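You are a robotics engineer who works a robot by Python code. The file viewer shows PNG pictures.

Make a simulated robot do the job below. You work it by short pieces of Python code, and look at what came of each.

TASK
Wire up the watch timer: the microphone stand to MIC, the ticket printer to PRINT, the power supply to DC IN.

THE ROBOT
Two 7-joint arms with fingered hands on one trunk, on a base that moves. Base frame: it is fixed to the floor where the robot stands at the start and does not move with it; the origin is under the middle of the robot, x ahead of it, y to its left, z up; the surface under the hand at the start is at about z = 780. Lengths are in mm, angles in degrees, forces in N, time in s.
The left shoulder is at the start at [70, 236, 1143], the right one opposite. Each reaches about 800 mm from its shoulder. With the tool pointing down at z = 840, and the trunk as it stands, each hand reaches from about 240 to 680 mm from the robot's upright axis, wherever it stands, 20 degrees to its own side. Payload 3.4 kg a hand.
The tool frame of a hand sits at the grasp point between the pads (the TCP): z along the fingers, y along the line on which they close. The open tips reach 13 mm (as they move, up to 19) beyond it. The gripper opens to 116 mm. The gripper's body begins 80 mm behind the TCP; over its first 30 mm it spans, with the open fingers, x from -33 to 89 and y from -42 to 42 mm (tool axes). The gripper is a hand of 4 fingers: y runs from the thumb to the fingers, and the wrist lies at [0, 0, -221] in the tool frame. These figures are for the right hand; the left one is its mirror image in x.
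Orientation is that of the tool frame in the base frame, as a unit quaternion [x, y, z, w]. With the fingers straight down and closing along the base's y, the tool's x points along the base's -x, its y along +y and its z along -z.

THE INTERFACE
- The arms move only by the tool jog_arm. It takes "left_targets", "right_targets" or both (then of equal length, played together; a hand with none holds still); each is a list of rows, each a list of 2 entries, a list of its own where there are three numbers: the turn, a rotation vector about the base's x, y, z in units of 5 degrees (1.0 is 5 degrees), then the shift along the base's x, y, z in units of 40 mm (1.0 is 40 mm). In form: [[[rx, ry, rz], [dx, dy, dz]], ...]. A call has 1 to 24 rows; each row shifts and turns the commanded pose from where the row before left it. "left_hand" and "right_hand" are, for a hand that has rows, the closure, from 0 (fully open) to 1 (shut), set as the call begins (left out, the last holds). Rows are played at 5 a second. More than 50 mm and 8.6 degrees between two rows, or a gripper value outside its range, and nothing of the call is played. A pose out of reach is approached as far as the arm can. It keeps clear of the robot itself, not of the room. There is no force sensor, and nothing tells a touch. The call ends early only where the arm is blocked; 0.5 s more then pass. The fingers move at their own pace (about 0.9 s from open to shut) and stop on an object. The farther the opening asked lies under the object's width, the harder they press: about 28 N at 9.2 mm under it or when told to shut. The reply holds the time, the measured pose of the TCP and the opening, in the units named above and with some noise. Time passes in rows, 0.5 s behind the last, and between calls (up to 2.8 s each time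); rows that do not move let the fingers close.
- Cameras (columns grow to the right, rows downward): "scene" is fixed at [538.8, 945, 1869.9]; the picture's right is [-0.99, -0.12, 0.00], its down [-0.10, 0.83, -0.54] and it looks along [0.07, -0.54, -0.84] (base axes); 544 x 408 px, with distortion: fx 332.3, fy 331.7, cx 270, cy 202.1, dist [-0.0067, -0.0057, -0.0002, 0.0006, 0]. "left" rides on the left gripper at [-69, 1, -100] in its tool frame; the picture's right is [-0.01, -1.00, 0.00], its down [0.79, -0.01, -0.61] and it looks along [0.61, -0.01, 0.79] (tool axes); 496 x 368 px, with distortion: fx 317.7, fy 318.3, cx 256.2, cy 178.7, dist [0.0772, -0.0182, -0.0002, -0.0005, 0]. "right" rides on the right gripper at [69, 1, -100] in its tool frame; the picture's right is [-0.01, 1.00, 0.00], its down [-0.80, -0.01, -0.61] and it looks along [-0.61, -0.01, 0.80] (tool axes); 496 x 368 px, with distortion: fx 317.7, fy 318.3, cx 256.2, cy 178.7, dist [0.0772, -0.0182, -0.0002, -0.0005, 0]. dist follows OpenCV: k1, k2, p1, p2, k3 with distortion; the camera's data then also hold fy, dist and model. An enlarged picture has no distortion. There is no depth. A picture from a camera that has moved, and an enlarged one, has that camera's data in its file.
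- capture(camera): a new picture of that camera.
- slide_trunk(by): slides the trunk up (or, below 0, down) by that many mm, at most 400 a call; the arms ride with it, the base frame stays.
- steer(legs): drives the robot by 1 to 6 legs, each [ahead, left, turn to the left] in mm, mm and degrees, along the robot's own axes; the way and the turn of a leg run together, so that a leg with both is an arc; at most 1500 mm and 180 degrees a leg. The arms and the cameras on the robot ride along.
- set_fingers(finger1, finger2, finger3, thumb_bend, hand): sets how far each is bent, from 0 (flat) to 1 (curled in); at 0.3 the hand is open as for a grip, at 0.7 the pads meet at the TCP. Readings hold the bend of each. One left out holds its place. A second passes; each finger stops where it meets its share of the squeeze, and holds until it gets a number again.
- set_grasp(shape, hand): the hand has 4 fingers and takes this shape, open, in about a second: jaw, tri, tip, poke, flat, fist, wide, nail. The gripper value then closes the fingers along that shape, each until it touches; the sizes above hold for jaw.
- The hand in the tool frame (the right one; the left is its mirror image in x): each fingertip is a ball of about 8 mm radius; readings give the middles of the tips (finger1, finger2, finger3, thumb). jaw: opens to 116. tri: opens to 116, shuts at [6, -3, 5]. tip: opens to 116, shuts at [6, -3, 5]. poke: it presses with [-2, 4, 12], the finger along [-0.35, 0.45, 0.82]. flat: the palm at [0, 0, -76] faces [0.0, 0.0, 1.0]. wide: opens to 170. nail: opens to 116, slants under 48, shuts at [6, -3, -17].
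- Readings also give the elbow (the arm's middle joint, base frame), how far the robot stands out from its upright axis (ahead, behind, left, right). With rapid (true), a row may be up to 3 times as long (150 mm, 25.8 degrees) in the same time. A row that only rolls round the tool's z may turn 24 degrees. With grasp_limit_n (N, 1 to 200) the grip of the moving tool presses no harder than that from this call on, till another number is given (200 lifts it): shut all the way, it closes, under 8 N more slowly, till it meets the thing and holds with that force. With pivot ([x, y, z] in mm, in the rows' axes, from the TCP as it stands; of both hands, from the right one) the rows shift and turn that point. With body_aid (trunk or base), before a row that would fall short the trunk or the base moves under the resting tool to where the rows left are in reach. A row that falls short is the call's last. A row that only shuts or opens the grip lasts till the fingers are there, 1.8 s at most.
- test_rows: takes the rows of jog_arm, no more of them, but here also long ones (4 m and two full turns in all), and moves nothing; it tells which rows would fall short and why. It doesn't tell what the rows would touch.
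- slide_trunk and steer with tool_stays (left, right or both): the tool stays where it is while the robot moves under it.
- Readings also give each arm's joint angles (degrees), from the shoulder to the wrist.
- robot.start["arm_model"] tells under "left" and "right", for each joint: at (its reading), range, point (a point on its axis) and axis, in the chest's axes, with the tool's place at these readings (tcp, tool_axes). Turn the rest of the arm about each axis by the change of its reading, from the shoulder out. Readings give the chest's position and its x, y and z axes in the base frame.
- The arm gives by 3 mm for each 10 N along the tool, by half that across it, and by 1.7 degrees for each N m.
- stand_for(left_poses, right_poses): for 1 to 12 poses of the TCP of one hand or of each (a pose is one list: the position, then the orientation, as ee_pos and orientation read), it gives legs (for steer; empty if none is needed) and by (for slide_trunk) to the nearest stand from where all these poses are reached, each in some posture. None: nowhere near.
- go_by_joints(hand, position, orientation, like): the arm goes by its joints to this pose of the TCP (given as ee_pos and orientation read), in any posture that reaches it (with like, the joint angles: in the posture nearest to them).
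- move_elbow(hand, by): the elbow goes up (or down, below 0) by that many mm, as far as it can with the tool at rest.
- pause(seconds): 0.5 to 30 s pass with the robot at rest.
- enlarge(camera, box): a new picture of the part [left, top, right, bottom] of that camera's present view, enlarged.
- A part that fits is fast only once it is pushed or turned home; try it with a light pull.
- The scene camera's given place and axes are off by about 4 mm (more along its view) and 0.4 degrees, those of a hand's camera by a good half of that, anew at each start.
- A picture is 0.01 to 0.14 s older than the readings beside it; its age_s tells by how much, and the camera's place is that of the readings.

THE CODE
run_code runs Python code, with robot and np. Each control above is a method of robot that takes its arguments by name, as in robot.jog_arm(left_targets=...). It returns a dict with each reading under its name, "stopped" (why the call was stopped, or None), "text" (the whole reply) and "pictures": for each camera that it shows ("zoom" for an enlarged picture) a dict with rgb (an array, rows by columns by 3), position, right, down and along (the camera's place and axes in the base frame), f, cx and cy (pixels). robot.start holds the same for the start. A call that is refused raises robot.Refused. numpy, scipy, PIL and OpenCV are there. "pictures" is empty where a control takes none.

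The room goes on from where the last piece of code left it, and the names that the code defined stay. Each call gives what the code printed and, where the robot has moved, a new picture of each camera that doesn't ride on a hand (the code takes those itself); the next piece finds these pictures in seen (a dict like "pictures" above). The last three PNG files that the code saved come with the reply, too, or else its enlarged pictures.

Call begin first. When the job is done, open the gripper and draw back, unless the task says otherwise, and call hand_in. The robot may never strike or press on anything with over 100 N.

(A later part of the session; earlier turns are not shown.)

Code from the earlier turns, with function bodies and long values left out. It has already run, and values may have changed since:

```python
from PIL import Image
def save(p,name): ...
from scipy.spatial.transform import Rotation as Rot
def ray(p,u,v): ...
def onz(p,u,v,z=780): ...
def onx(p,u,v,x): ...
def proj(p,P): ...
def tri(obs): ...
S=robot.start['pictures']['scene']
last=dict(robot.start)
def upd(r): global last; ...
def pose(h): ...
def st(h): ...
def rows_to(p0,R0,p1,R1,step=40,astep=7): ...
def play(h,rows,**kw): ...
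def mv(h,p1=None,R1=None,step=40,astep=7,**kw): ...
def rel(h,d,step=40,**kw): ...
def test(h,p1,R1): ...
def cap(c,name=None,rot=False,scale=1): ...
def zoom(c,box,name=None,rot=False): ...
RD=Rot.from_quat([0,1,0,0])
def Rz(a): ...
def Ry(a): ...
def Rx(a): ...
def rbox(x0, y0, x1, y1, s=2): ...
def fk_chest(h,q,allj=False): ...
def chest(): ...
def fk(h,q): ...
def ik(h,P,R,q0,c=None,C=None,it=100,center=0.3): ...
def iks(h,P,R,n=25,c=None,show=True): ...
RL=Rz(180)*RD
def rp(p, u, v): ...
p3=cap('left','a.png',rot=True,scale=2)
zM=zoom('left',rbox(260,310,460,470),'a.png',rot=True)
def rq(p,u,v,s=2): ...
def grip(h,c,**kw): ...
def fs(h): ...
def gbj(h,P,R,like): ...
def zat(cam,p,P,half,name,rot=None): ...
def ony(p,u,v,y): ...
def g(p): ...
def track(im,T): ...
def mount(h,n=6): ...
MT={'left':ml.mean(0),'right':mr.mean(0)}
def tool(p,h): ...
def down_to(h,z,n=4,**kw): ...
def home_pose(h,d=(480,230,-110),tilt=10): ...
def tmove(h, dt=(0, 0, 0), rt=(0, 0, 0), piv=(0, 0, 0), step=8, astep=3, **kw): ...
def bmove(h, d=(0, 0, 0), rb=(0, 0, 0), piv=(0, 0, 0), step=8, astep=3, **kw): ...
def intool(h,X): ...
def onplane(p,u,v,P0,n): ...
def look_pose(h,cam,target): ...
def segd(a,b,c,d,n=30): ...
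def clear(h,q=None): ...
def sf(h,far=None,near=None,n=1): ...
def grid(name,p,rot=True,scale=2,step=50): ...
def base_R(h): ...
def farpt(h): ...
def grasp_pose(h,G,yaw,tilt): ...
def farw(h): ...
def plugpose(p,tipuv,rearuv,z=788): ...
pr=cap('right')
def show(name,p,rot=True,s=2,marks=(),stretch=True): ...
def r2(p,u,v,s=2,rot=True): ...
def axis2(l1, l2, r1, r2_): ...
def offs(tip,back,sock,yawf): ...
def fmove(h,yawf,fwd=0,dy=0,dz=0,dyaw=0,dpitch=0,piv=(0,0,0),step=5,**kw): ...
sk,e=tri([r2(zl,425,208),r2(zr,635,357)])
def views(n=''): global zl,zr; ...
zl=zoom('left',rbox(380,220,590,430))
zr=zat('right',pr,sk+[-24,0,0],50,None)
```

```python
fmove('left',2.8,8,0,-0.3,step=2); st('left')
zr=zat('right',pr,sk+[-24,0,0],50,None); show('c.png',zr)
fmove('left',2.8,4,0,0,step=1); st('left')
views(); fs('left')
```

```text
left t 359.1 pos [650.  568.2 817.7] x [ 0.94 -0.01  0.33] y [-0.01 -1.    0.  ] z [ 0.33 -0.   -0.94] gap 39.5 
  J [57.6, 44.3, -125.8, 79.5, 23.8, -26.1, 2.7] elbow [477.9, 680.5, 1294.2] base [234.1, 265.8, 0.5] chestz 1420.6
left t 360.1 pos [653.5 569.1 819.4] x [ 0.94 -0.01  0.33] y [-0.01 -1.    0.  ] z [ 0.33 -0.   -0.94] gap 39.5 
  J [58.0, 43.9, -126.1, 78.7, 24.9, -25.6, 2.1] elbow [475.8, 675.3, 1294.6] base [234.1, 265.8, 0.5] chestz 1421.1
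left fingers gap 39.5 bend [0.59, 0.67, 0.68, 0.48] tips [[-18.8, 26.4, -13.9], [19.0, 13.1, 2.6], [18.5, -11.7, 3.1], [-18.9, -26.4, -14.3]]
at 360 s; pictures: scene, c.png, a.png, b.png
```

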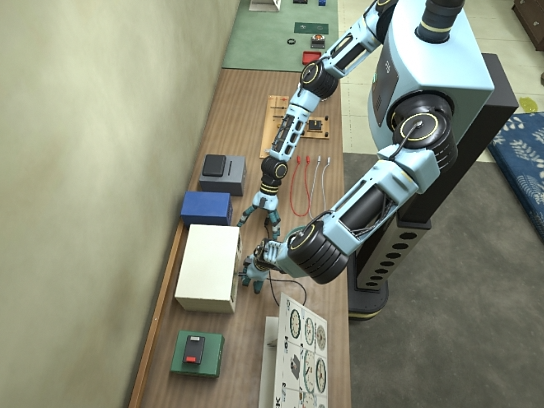

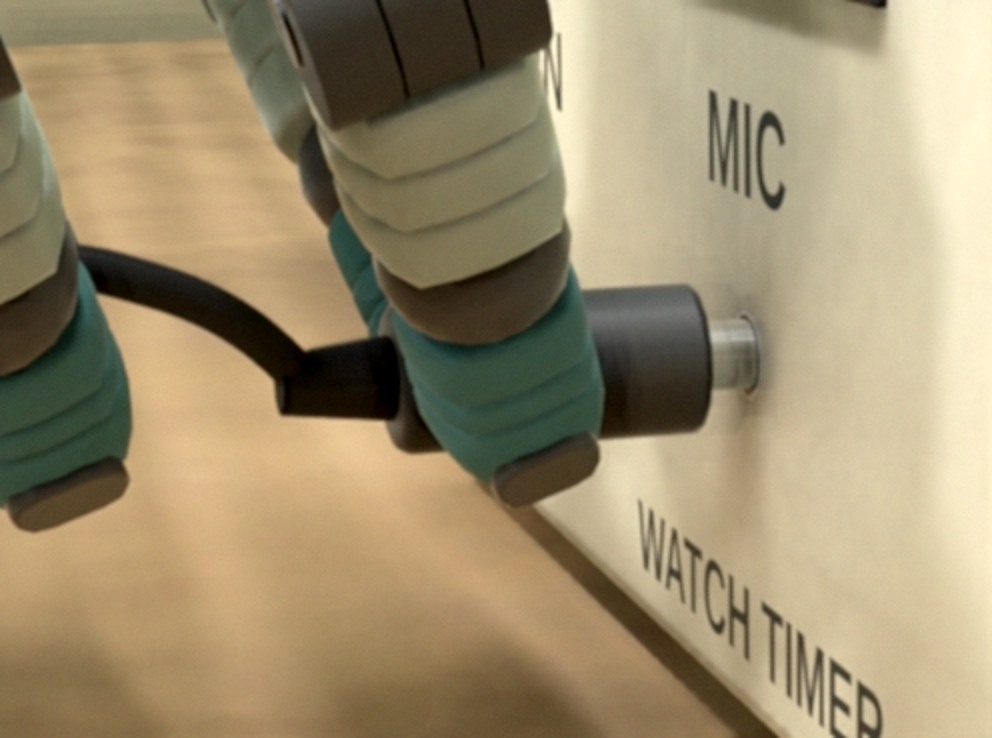

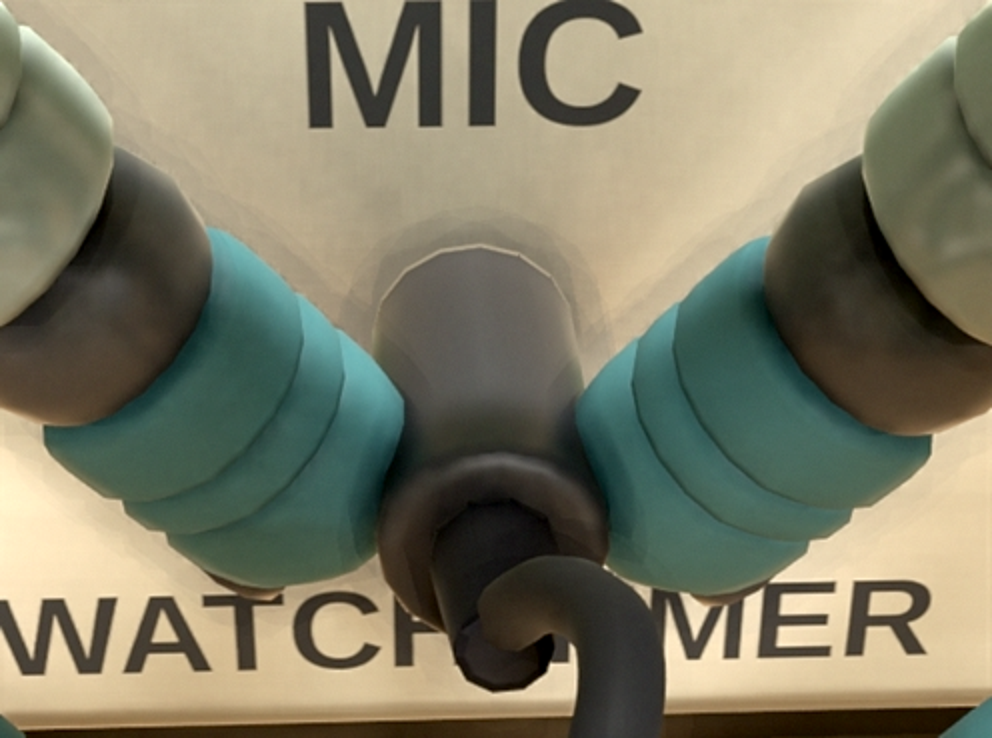

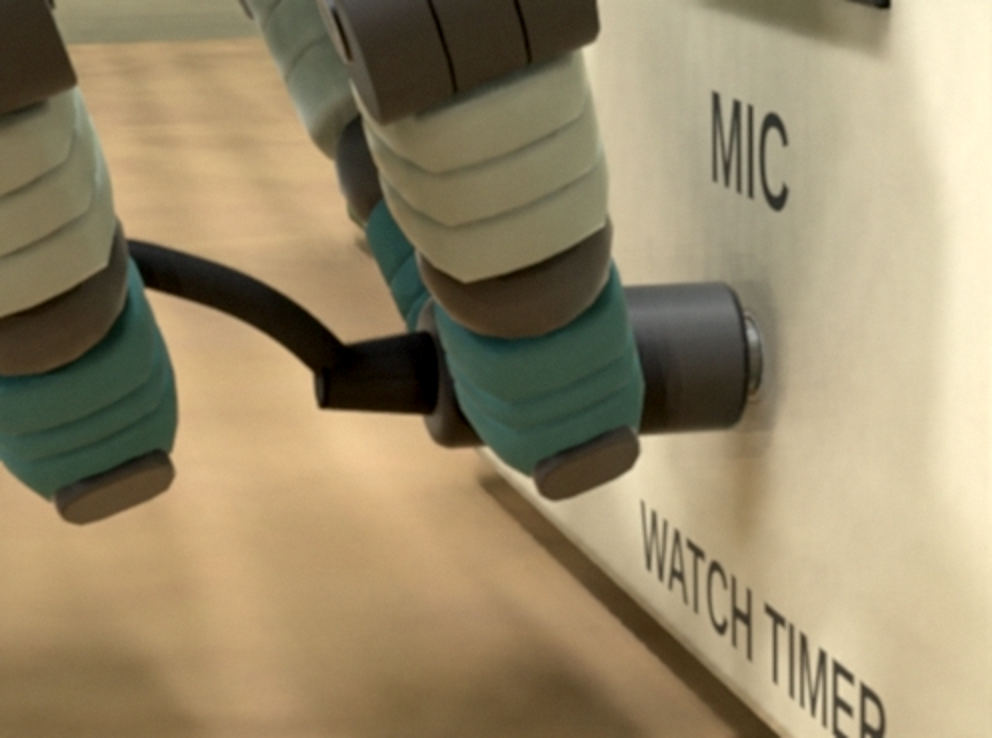

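```python
ims=[]
def strip(p,x0=200,x1=460,y0=100,y1=260):
    return np.asarray(p['rgb'])[::-1,::-1][y0:y1,x0:x1]
for i in range(4):
    fmove('left',2.8,1.5,0,-0.2,step=1); print(last['left_ee_pos'])
    zr=zat('right',pr,sk+[-24,0,0],50,None); ims.append(strip(zr))
def montage(ims,name,cols=2,s=2):
    while len(ims)%cols: ims=ims+[np.zeros_like(ims[0])]
    a=np.vstack([np.hstack(ims[i:i+cols]) for i in range(0,len(ims),cols)]).astype(np.float32)
    a=np.clip(a/np.percentile(a,99.7),0,1)**0.85*255
    Image.fromarray(a.astype(np.uint8)).resize((int(a.shape[1]*s),int(a.shape[0]*s)),Image.BICUBIC).save(name)
montage(ims,'a.png')
```

```text
[655.1, 569.0, 820.4]
[656.0, 567.8, 819.2]
[656.2, 567.7, 819.0]
[657.4, 568.0, 818.3]
at 363 s; pictures: scene, a.png
```

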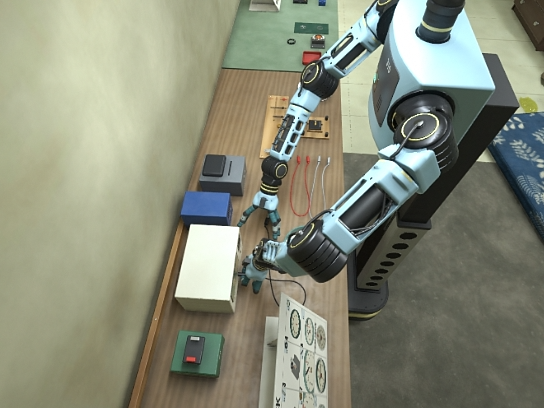

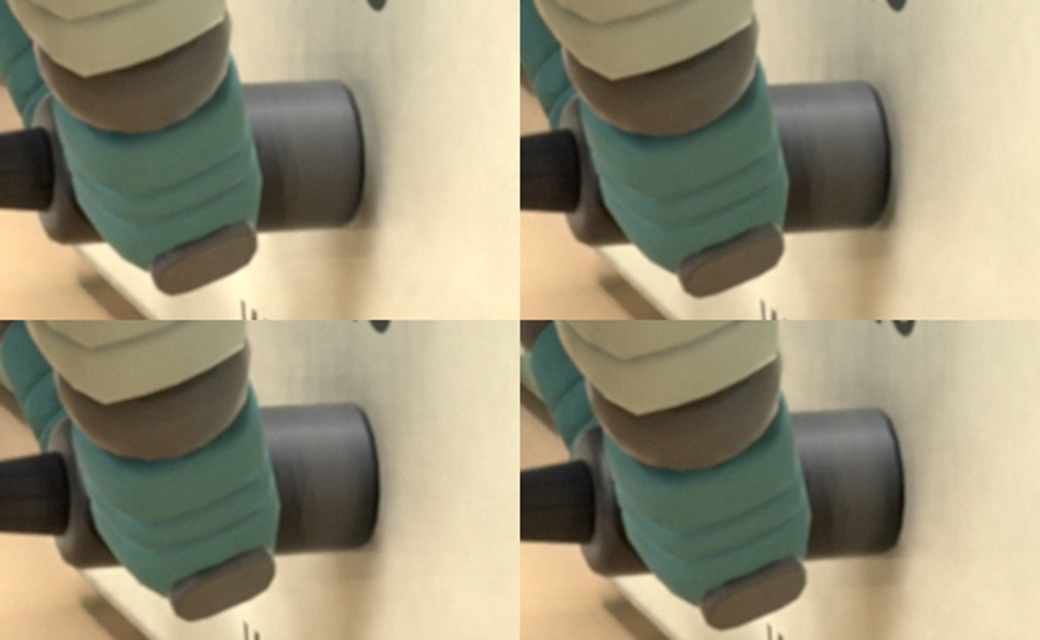

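```python
fmove('left',2.8,-3,0,0.3,step=1.5)
sf('left',far=0.58); fs('left')
fmove('left',2.8,-15,0,10,step=6); fmove('left',2.8,-20,0,70,step=12); print(clear('left'))
zr=zat('right',pr,sk+[-24,0,0],50,None); show('b.png',zr)
pl=cap('left','a.png',rot=True,scale=2)
```

```text
left fingers gap 39.5 bend [0.59, 0.57, 0.57, 0.48] tips [[-18.8, 26.4, -13.9], [19.0, 27.0, 3.6], [19.8, -26.5, 4.1], [-18.9, -26.4, -14.3]]
{'upper': 315, 'elbow': 315, 'fore': 130, 'hand': 116, 'cam': 137}
at 368 s; pictures: scene, b.png, a.png
```

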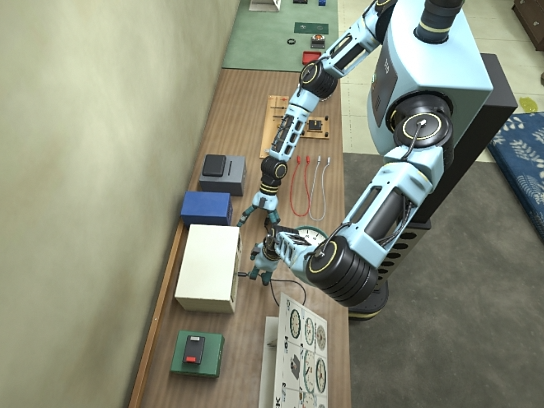

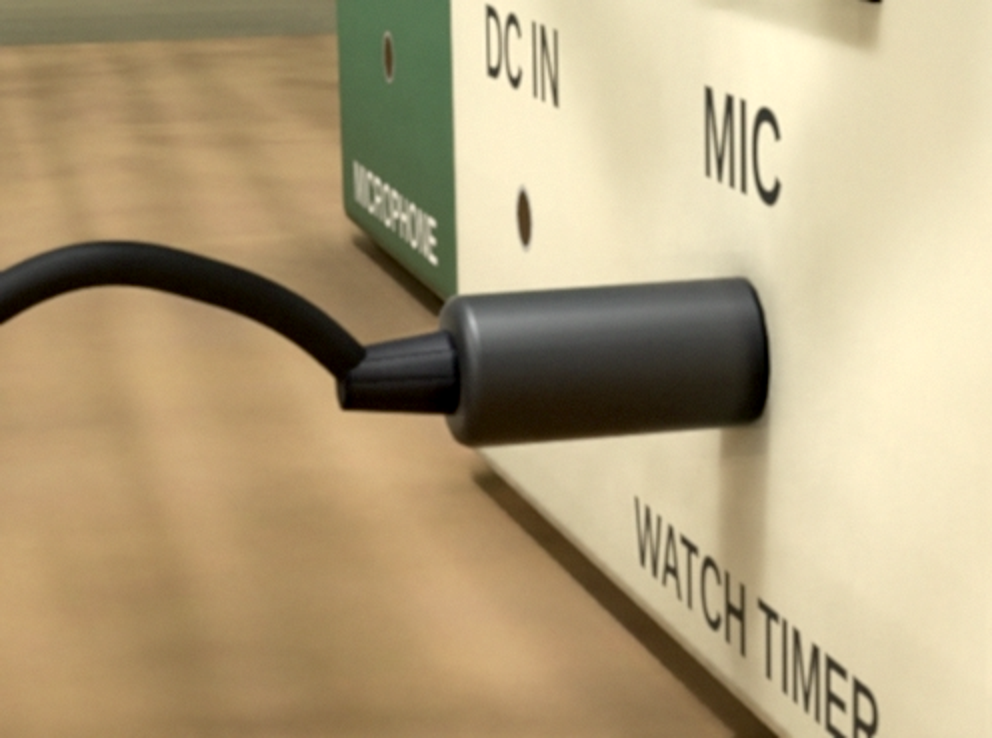

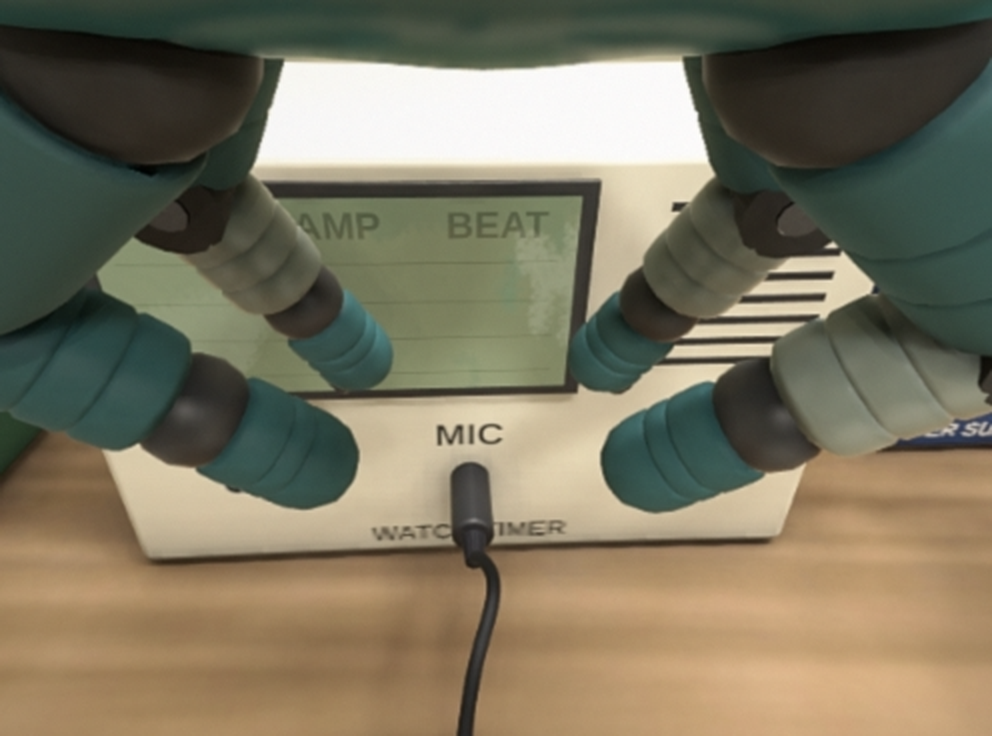

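```python
rel('right',[0,-120,120],step=25)
mv('left',[600,480,1000],Ry(12)*RL,step=25); st('left'); print(clear('left'))
pl=cap('left','a.png',rot=True,scale=2)
z6=zoom('scene',[225,195,345,315],'b.png')
```

```text
left t 371.5 pos [ 599.   480.6 1001.7] x [ 0.98 -0.   -0.2 ] y [-0. -1.  0.] z [-0.2   0.   -0.98] gap 39.5 
  J [81.2, 50.1, -116.6, 106.9, 84.3, -66.2, -32.9] elbow [496.6, 699.0, 1378.4] base [234.1, 265.8, 0.5] chestz 1420.4
{'upper': 337, 'elbow': 337, 'fore': 266, 'hand': 209, 'cam': 216}
at 372 s; pictures: scene, a.png, b.png
```

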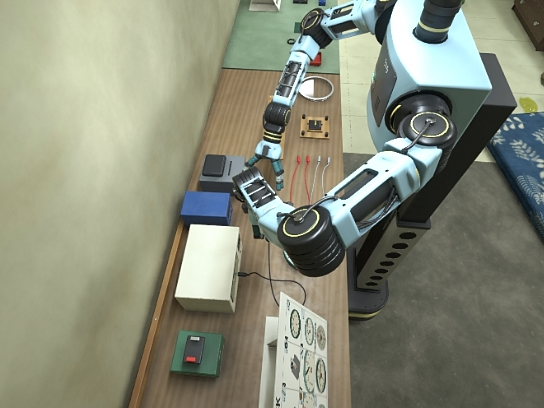

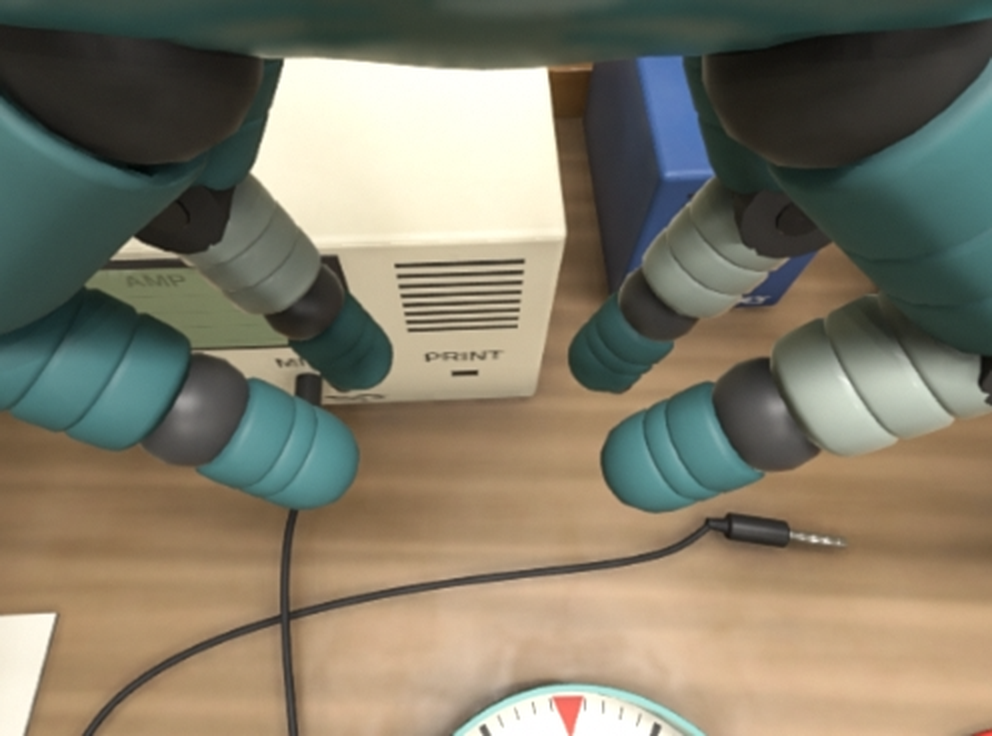

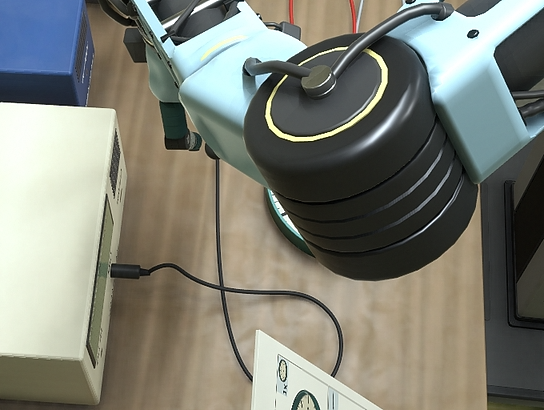

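```python
OUT,e=tri([rp(zM,212,206),r2(zr,388,56)]);print('OUT',OUT,e)
print('clamp corners',tri([rq(p3,412,313),(S,203,337)]),tri([rq(p3,329,266),(S,199.5,363)]))
print('stand face',onz(*rp(zM,115,196),783),onz(*rp(zM,365,350),783), onz(*rp(zM,61,58),855),onz(*rp(zM,348,222),855))
a=onz(*rq(pl,846,542),788);b=onz(*rq(pl,728,526),788);d=a-b;yaw=np.degrees(np.arctan2(d[1],d[0]));print(a,b,yaw)
mv('right',[560,30,1000],Rz(30)*Ry(-10)*RD,step=30)
d/=np.linalg.norm(d);G=b+9*d;G[2]=830
Pg,Rg=grasp_pose('left',G,yaw,-2)
test('left',Pg+[0,0,120],Rg)
```

```text
OUT [702.48 819.81 818.92] [1.05, 1.05]
clamp corners (array([745.12, 785.  , 888.97]), [1.51, 1.51]) (array([740.86, 850.11, 892.81]), [0.86, 0.86])
stand face [703.3  870.66 783.  ] [706.25 768.87 783.  ] [701.54 867.14 855.  ] [705.28 765.09 855.  ]
[621.39 300.03 788.  ] [628.08 355.57 788.  ] -96.87283698046336
every row is in reach
left fingertips at the last pose, as now bent (base frame): [[604.0, 387.0, 969.0], [600.0, 350.0, 948.0], [653.0, 344.0, 948.0], [658.0, 381.0, 969.0]]
at 375 s; pictures: scene
```

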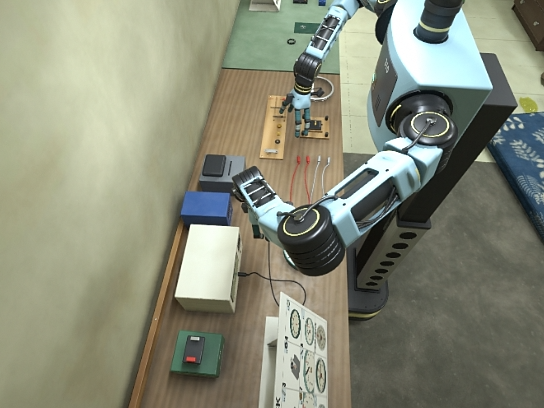

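```python
mv('left',Pg+[0,0,130],Rg,step=25); sf('left',far=0.61)
mv('left',Pg-[0,0,5],Rg,step=20); st('left'); print(farw('left'))
zl=zoom('left',rbox(340,290,620,570)); show('a.png',zl)
```

```text
left t 381.9 pos [627.3 365.3 829.2] x [-0.12 -0.99 -0.04] y [-0.99  0.12 -0.  ] z [ 0.01  0.04 -1.  ] gap 39.5 
  J [60.9, 13.5, -124.0, 69.3, 68.8, -46.7, -113.2] elbow [537.6, 544.0, 1275.1] base [234.1, 265.8, 0.5] chestz 1420.4
[625.05 346.65 823.7 ]
at 382 s; pictures: scene, a.png
```

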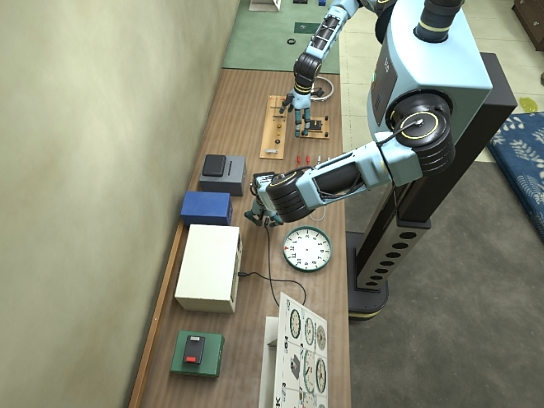

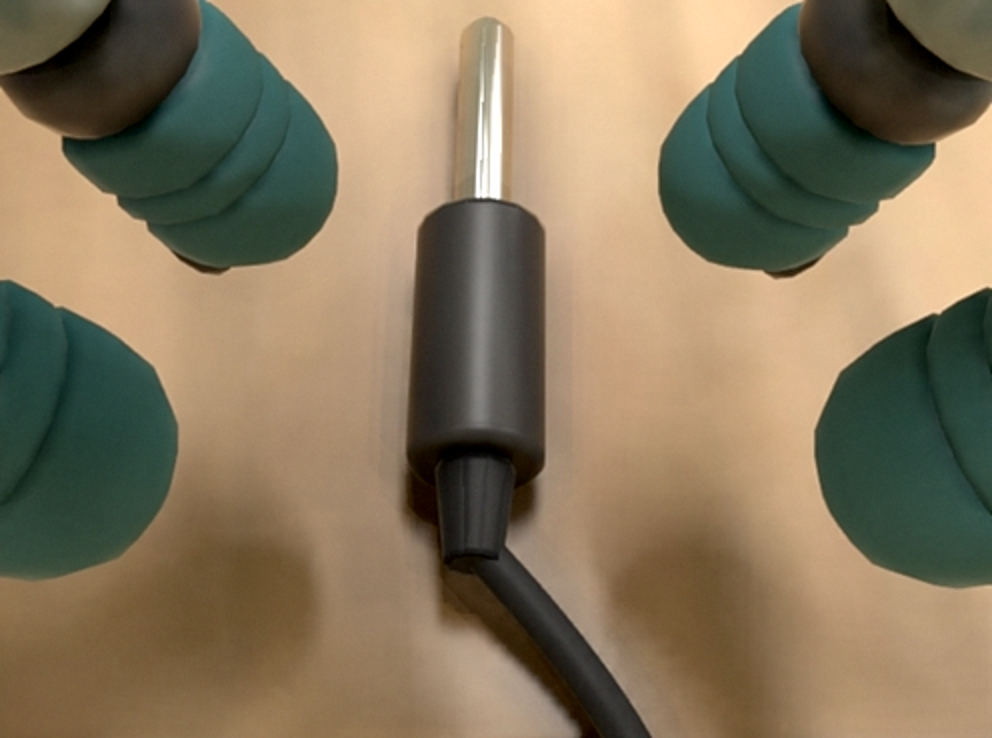

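```python
YOFF={'left':0.85,'right':0.0}
def recam(p,h):
    P,R=pose(h);q=dict(p);m=MT[h]
    q['position']=P+R.apply(m[:3]-[0,YOFF[h],0]);q['right']=R.apply(m[3:6]);q['down']=R.apply(m[6:9]);q['along']=R.apply(m[9:12]);return q
def align(h,p,tipuv,rearuv,zc,back,go=True,**kw):
    q=recam(p,h);a=onz(*r2(q,*tipuv),zc);b=onz(*r2(q,*rearuv),zc);d=a-b;L=np.linalg.norm(d);d/=L
    yaw=np.degrees(np.arctan2(d[1],d[0]));P,R=pose(h);y=R.apply([0,1,0])*(1 if h=='right' else -1);hy=np.degrees(np.arctan2(y[1],y[0]))-90
    dyaw=(yaw-hy+180)%360-180;G=b+back*d;e=G-farw(h);e[2]=0
    print('len',round(L,1),'yaw',round(yaw,1),'dyaw',round(dyaw,1),'shift',e,'G',G)
    if go: bmove(h,e,[0,0,dyaw],farpt(h),**kw)
def lower(h,z,**kw):
    if farw(h)[2]>z+8: rel(h,[0,0,z+4-farw(h)[2]],step=8,**kw)
    for i in range(3):
        e=z-farw(h)[2]
        if abs(e)<0.6:break
        rel(h,[0,0,e*0.9],step=3,**kw)
    print('far',farw(h))
align('left',zl,(487,32),(476,462),788,8.5)
lower('left',790.8,grasp_limit_n=10)
zl=zoom('left',rbox(340,190,620,470)); show('a.png',zl)
sf('left',far=0.69); fs('left')
zl=zoom('left',rbox(340,190,620,470)); show('b.png',zl)
```

```text
len 54.5 yaw -97.3 dyaw -0.4 shift [2.39 0.57 0.  ] G [627.43 347.22 788.  ]
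far [627.8  348.19 791.07]
left fingers gap 39.5 bend [0.59, 0.66, 0.67, 0.48] tips [[-18.8, 26.4, -13.9], [19.7, 14.3, 6.1], [19.4, -11.6, 5.2], [-18.9, -26.4, -14.3]]
at 386 s; pictures: scene, a.png, b.png
```

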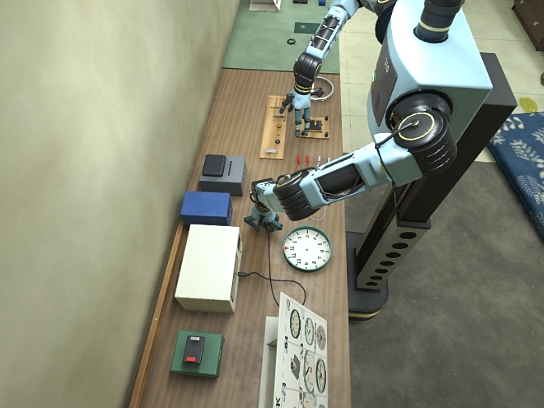

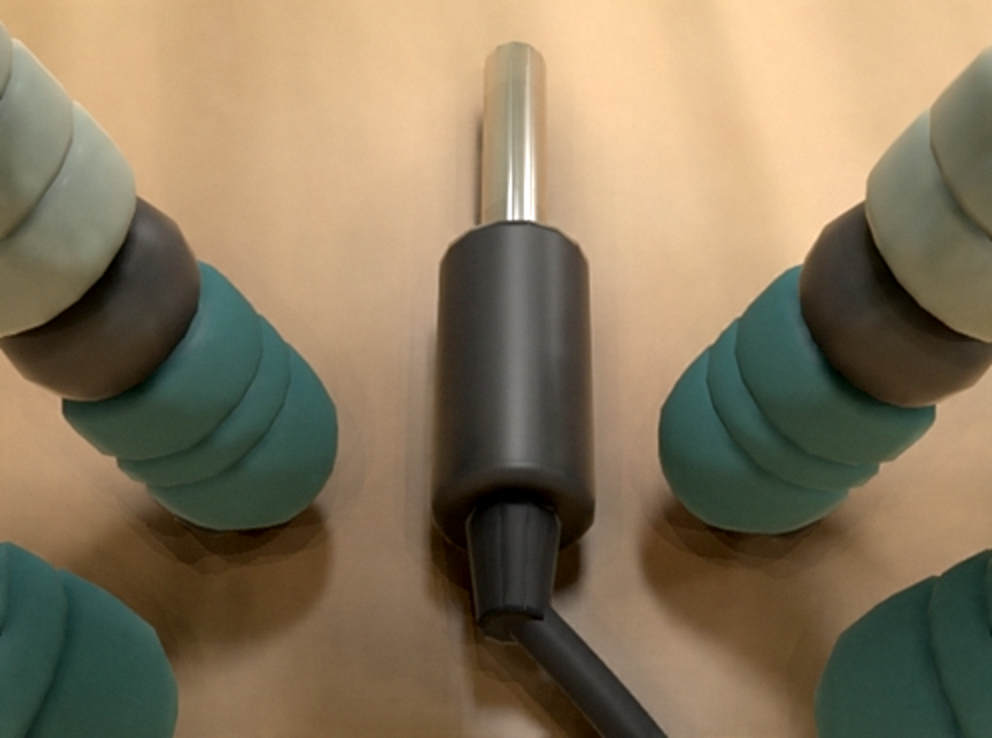

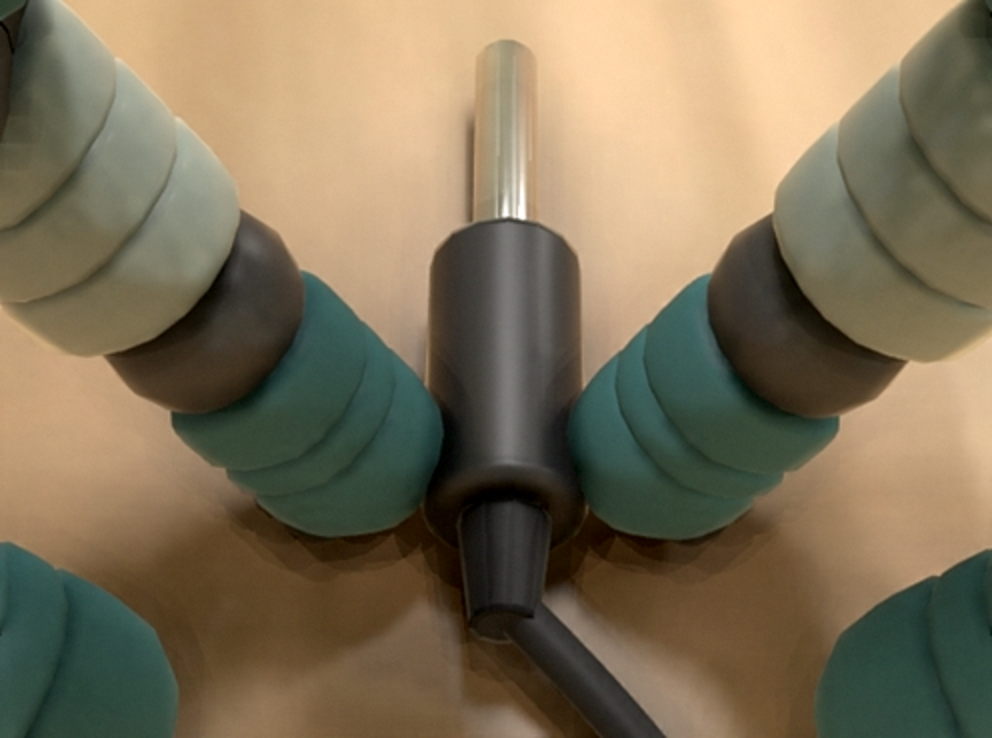

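```python
def obox(c,half,R): return (np.array(c,float),np.array(half,float),R.as_matrix())
def devbox(fc,w,dp,top,yaw=2.5):
    R=Rz(yaw);c=np.array([fc[0],fc[1],(top+781)/2])+R.apply([dp/2,0,0]);return obox(c,[dp/2,w/2,(top-781)/2],R)
sa=np.array([547,681,1044.]);sb=np.array([392,674,783.]);sd=sa-sb;Ls=np.linalg.norm(sd)
Rs=Rz(1.7)*Ry(-np.degrees(np.arctan2(sd[2],np.hypot(sd[0],sd[1]))))
OB={'timer':devbox((691,569),242,170,932),'stand':devbox((702,818),104,120,856),'clamp':devbox((741,818),70,50,906),
 'psu':devbox((763,353),100,150,892),'printer':devbox((739,173),132,140,890),
 'sign':obox((sa+sb)/2+Rz(1.7).apply([0,205,0]),[Ls/2,205,3],Rs),
 'gus':obox([530,765,880],[100,3,15],Ry(-107)),'clock':obox([467,433,798],[75,75,18],Rz(0)),'wall':obox([1000,0,1000],[45,2000,1000],Rz(1.7))}
def handpts(h,plug=0):
    L=[]
    for s in (1,-1):
        L+=[(19,13*s,5,9,'ftip'),(19,30*s,-12,10,'fdip'),(19,48*s,-38,14,'fpip'),(19,38*s,-58,12,'fprox'),(19,30*s,-76,13,'fbase'),(-19,26*s,-14,9,'ntip'),(-19,45*s,-27,10,'ndip'),(-19,63*s,-42,14,'npip'),(-19,45*s,-60,13,'nprox')]
        for x in (-24,0,24):
            for z in (-85,-105,-125): L.append((x,32*s,z,11,'palm'))
        for z in (-110,-130): L.append((48,6*s,z,6,'box'))
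        for z in (-100,-118): L+=[(-82,12*s,z,11,'cam'),(-66,12*s,z,11,'cam')]
    L+=[(0,0,-150,42,'flange'),(0,0,-180,46,'flange'),(0,0,-221,58,'wrist')]
    if plug: L+=[(19+plug-3,0,7,3.5,'plug')]
    A=np.array([l[:4] for l in L],float)
    if h=='right':A[:,0]*=-1
    return A,[l[4] for l in L]
def sdf(X,b):
    q=np.abs((X-b[0])@b[2])-b[1];return np.linalg.norm(np.maximum(q,0),axis=1)+np.minimum(q.max(1),0)
def body(h,P,R,q=None,plug=0,c=None):
    A,N=handpts(h,plug);X=P+R.apply(A[:,:3]);r=list(A[:,3])
    if q is not None:
        c_,C=chest()
        if c is not None:c_=c
        pts=fk_chest(h,q,True)[2]@C.T+c_;W=P+R.apply([0,0,-221])
        t=np.linspace(0.1,1,8)[:,None];X=np.vstack([X,W+(pts[3]-W)*t]);r+=[50]*7+[85];N=N+['fore']*7+['elbow']
    return X,np.array(r),N
def chk(h,P=None,R=None,q=None,plug=0,n=4,c=None,pr_=True):
    if P is None: P,R=pose(h);q=last[h+'_joint angles']
    X,r,N=body(h,np.array(P,float),R,q,plug,c);res=[]
    for k,b in OB.items():
        d=sdf(X,b)-r
        for nm in set(N):
            idx=[i for i,a in enumerate(N) if a==nm];res.append((round(float(d[idx].min())),k,nm))
    res.sort()
    if pr_:print(res[:n])
    return res
def chkpath(h,ways,plug=0):
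    for (P0,R0),(P1,R1) in zip(ways[:-1],ways[1:]):
        best={}
        for t in np.linspace(0,1,9):
            R=Rot.from_rotvec((R1*R0.inv()).as_rotvec()*t)*R0
            for d,k,nm in chk(h,np.array(P0)*(1-t)+np.array(P1)*t,R,plug=plug,pr_=False)[:6]: best[(k,nm)]=min(best.get((k,nm),999),d)
        print(np.round(P1),sorted((d,)+k for k,d in best.items())[:4])
def Rh(h,yaw,tilt): return Rz(yaw)*Ry(-tilt)*base_R(h)
W=[pose('left'),([615,370,990],Rh('left',-50,-2)),([660,665,990],Rh('left',-50,-2)),([660,820,990],Rh('left',-50,-2)),([655,825,880],Rh('left',-50,-4)),([630,822,850],Rh('left',-30,-4)),([622,818,828],Rh('left',2,-4)),([662,819,828],Rh('left',2,-4))]
chkpath('left',W,plug=51)
c2=np.array([280,560,1421.])
for P,R in W[3:]:
    q=ik('left',P,R,[70,30,-120,90,80,-40,-40],c=c2,center=0)[0];print(q.round(0),end=' ');chk('left',P,R,q,c=c2)
```

```text
[615 370 990] [(23, 'clock', 'npip'), (28, 'clock', 'fpip'), (33, 'timer', 'cam'), (35, 'timer', 'npip')]
[660 665 990] [(44, 'timer', 'ftip'), (45, 'timer', 'plug'), (53, 'sign', 'npip'), (57, 'sign', 'cam')]
[660 820 990] [(38, 'sign', 'npip'), (44, 'timer', 'ftip'), (45, 'timer', 'plug'), (53, 'sign', 'nprox')]
[655 825 880] [(10, 'stand', 'plug'), (22, 'clamp', 'fpip'), (22, 'stand', 'ftip'), (26, 'stand', 'fdip')]
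[630 822 850] [(6, 'stand', 'plug'), (21, 'stand', 'fdip'), (22, 'clamp', 'fpip'), (22, 'stand', 'ftip')]
[622 818 828] [(9, 'stand', 'plug'), (27, 'stand', 'fpip'), (28, 'gus', 'cam'), (28, 'gus', 'npip')]
[662 819 828] [(-30, 'stand', 'plug'), (6, 'stand', 'fpip'), (9, 'clamp', 'plug'), (10, 'stand', 'fdip')]
[  90.   54. -131.  109.   75.  -54.  -80.] [(41, 'sign', 'npip'), (56, 'sign', 'nprox'), (62, 'sign', 'ndip'), (65, 'sign', 'cam')]
[  74.   41. -132.   89.   73.  -42.  -79.] [(22, 'clamp', 'fpip'), (22, 'stand', 'ftip'), (26, 'stand', 'fdip'), (39, 'clamp', 'fprox')]
[  69.   40. -132.   87.   70.  -39.  -58.] [(27, 'stand', 'fpip'), (28, 'gus', 'npip'), (29, 'stand', 'fdip'), (38, 'sign', 'cam')]
[  64.   39. -130.   82.   72.  -36.  -29.] [(28, 'gus', 'cam'), (34, 'sign', 'wrist'), (38, 'sign', 'cam'), (39, 'sign', 'fore')]
[  63.   36. -126.   73.   82.  -38.  -40.] [(6, 'stand', 'fpip'), (10, 'stand', 'fdip'), (12, 'stand', 'ftip'), (21, 'stand', 'fprox')]
at 386 s; pictures: none, as the robot has not moved
```

```python
rel('left',[0,0,30],step=8)
mv('left',*W[1],step=20,astep=6)
zl=zoom('left',rbox(340,190,620,470)); show('a.png',zl)
upd(robot.steer(legs=[[46,290,0]])); st('left'); chk('left'); fs('left')
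zl=zoom('left',rbox(340,190,620,470)); show('b.png',zl)
pr=cap('right','c.png',rot=True,scale=2)
```

```text
left t 392.4 pos [662.8 654.6 990.3] x [ 0.64 -0.77 -0.04] y [-0.77 -0.64  0.  ] z [-0.03  0.03 -1.  ] gap 39.5 
  J [76.9, 30.9, -113.8, 103.8, 71.1, -65.6, -60.6] elbow [590.6, 910.9, 1352.5] base [285.4, 559.5, 0.2] chestz 1421.5
[(44, 'timer', 'ftip'), (60, 'timer', 'fdip'), (62, 'sign', 'npip'), (64, 'sign', 'cam')]
left fingers gap 39.5 bend [0.59, 0.66, 0.67, 0.48] tips [[-18.8, 26.4, -13.9], [19.0, 12.7, 6.1], [19.4, -11.6, 5.2], [-18.9, -26.4, -14.3]]
at 392 s; pictures: scene, a.png, b.png, c.png
```

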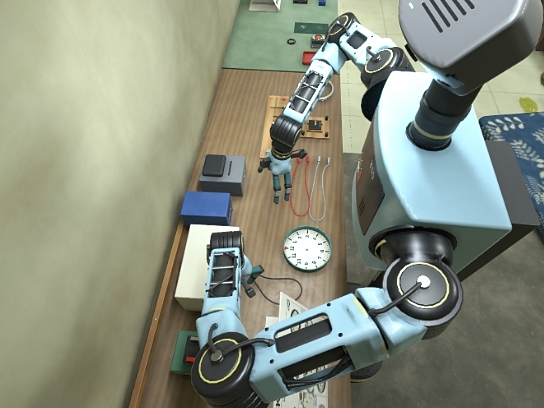

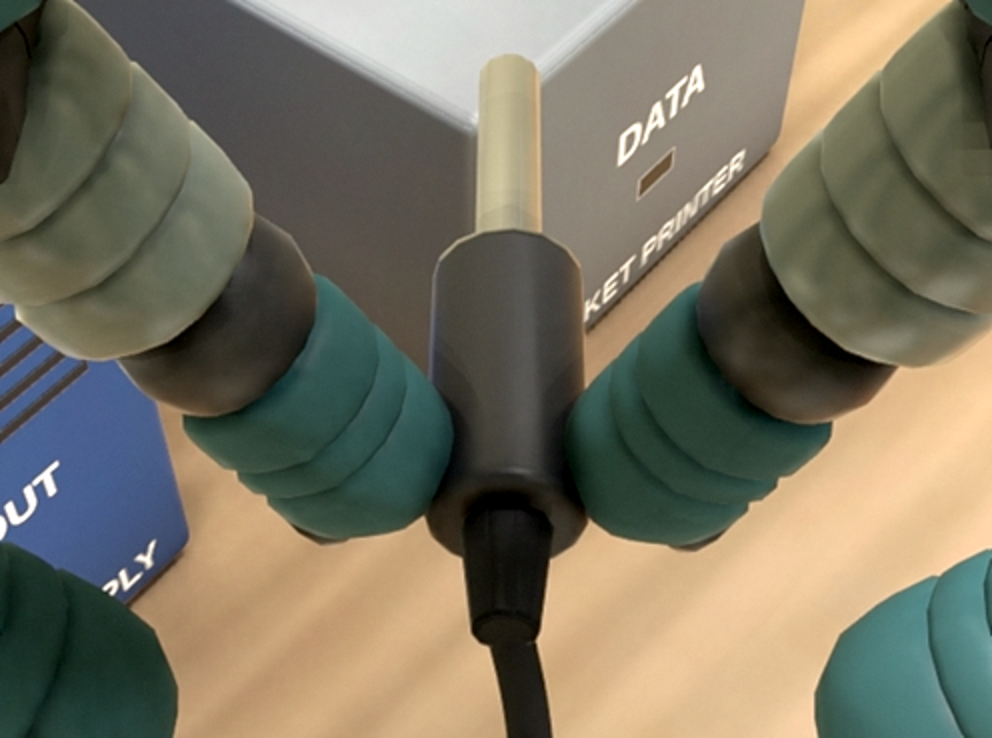

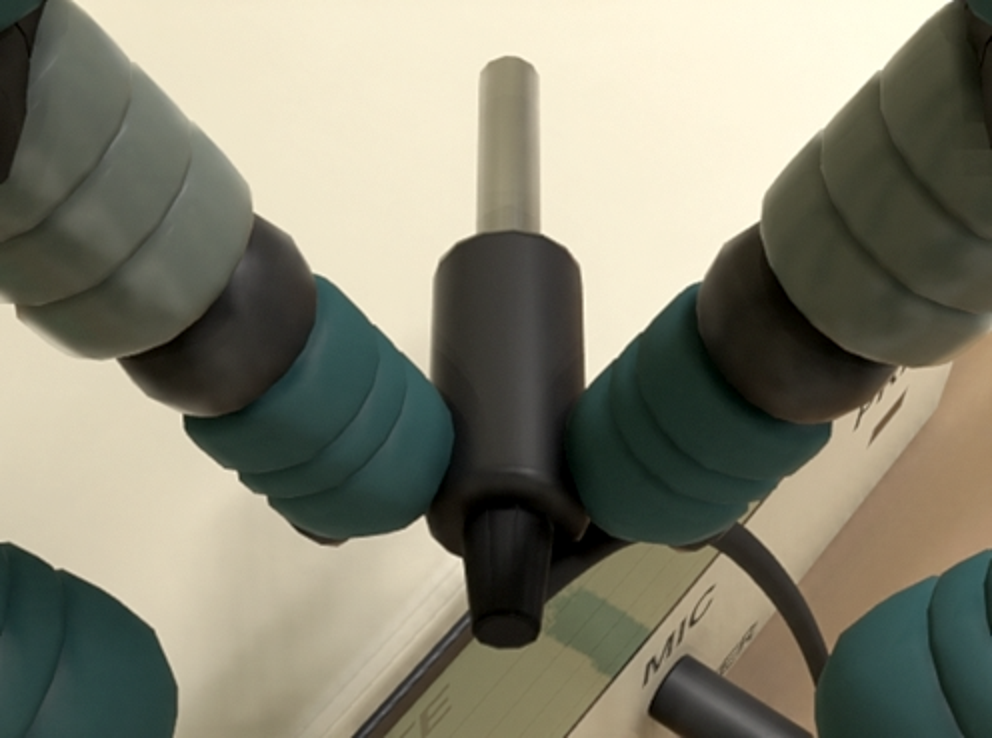

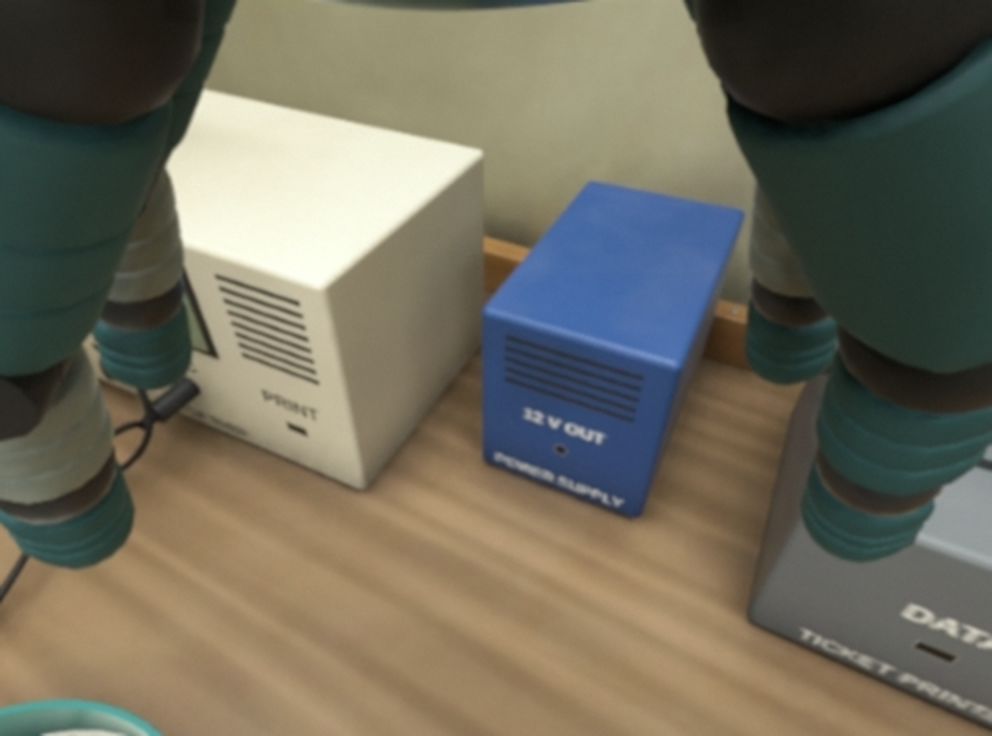

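```python
Pv,Rv=look_pose('right',[560,370,930],[680,790,850]);print(Pv); chk('right',Pv,Rv)
mv('right',Pv+[0,-50,50],Rv,step=30); mv('right',Pv,Rv,step=25); chk('right')
pr=cap('right','c.png',rot=True,scale=2)
```

```text
[593.45 483.45 902.21]
[(44, 'timer', 'npip'), (46, 'timer', 'fpip'), (59, 'timer', 'ndip'), (61, 'timer', 'fdip')]
[(44, 'timer', 'npip'), (46, 'timer', 'fpip'), (59, 'timer', 'ndip'), (62, 'timer', 'fdip')]
at 396 s; pictures: scene, c.png
```

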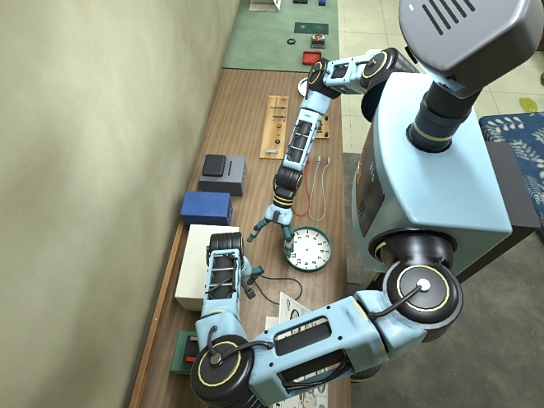

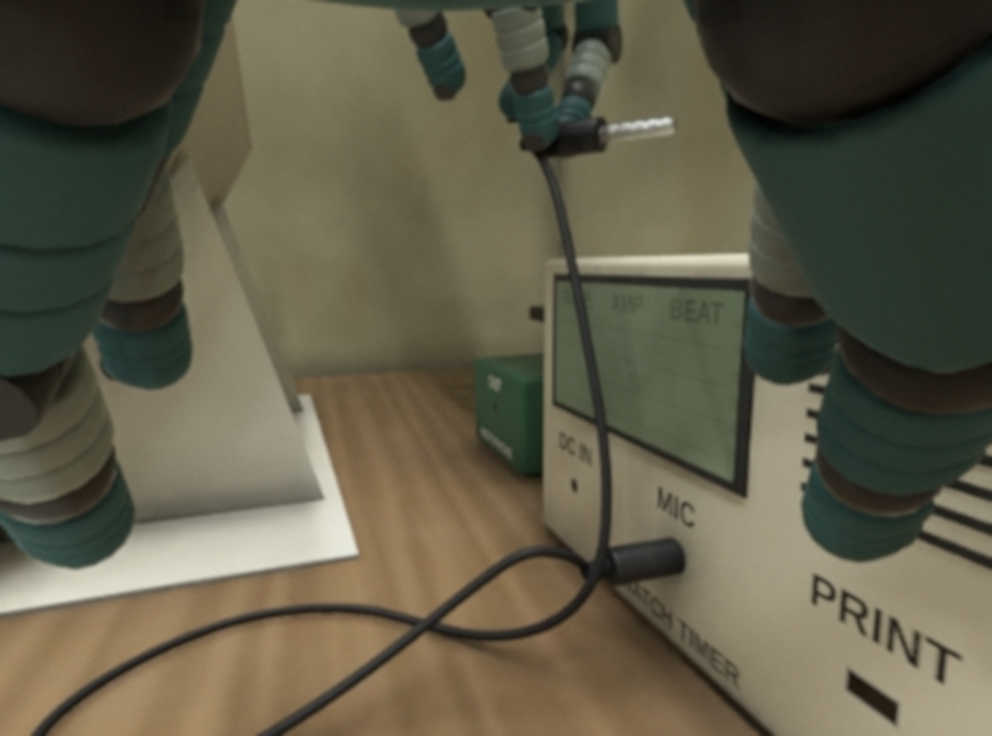

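```python
mv('left',[660,740,985],Rh('left',-50,-2),step=20); chk('left')
mv('left',[658,815,960],Rh('left',-50,-2),step=20); chk('left')
mv('left',[653,825,885],Rh('left',-50,-4),step=15); chk('left'); st('left')
pr=cap('right','c.png',rot=True,scale=2)
zl=zoom('left',rbox(340,190,620,470)); show('b.png',zl)
```

```text
[(40, 'sign', 'npip'), (51, 'timer', 'ftip'), (53, 'sign', 'nprox'), (59, 'sign', 'cam')]
[(46, 'sign', 'cam'), (51, 'sign', 'npip'), (57, 'sign', 'nprox'), (63, 'sign', 'palm')]
[(26, 'clamp', 'fpip'), (27, 'stand', 'ftip'), (33, 'stand', 'fdip'), (42, 'clamp', 'fdip')]
left t 401.0 pos [652.9 824.1 885.8] x [ 0.64 -0.77 -0.06] y [-0.77 -0.64  0.  ] z [-0.04  0.05 -1.  ] gap 39.5 
  J [68.3, 47.1, -122.6, 92.9, 66.5, -47.9, -79.9] elbow [539.1, 976.1, 1332.8] base [285.3, 559.7, 0.2] chestz 1423.2
at 401 s; pictures: scene, c.png, b.png
```

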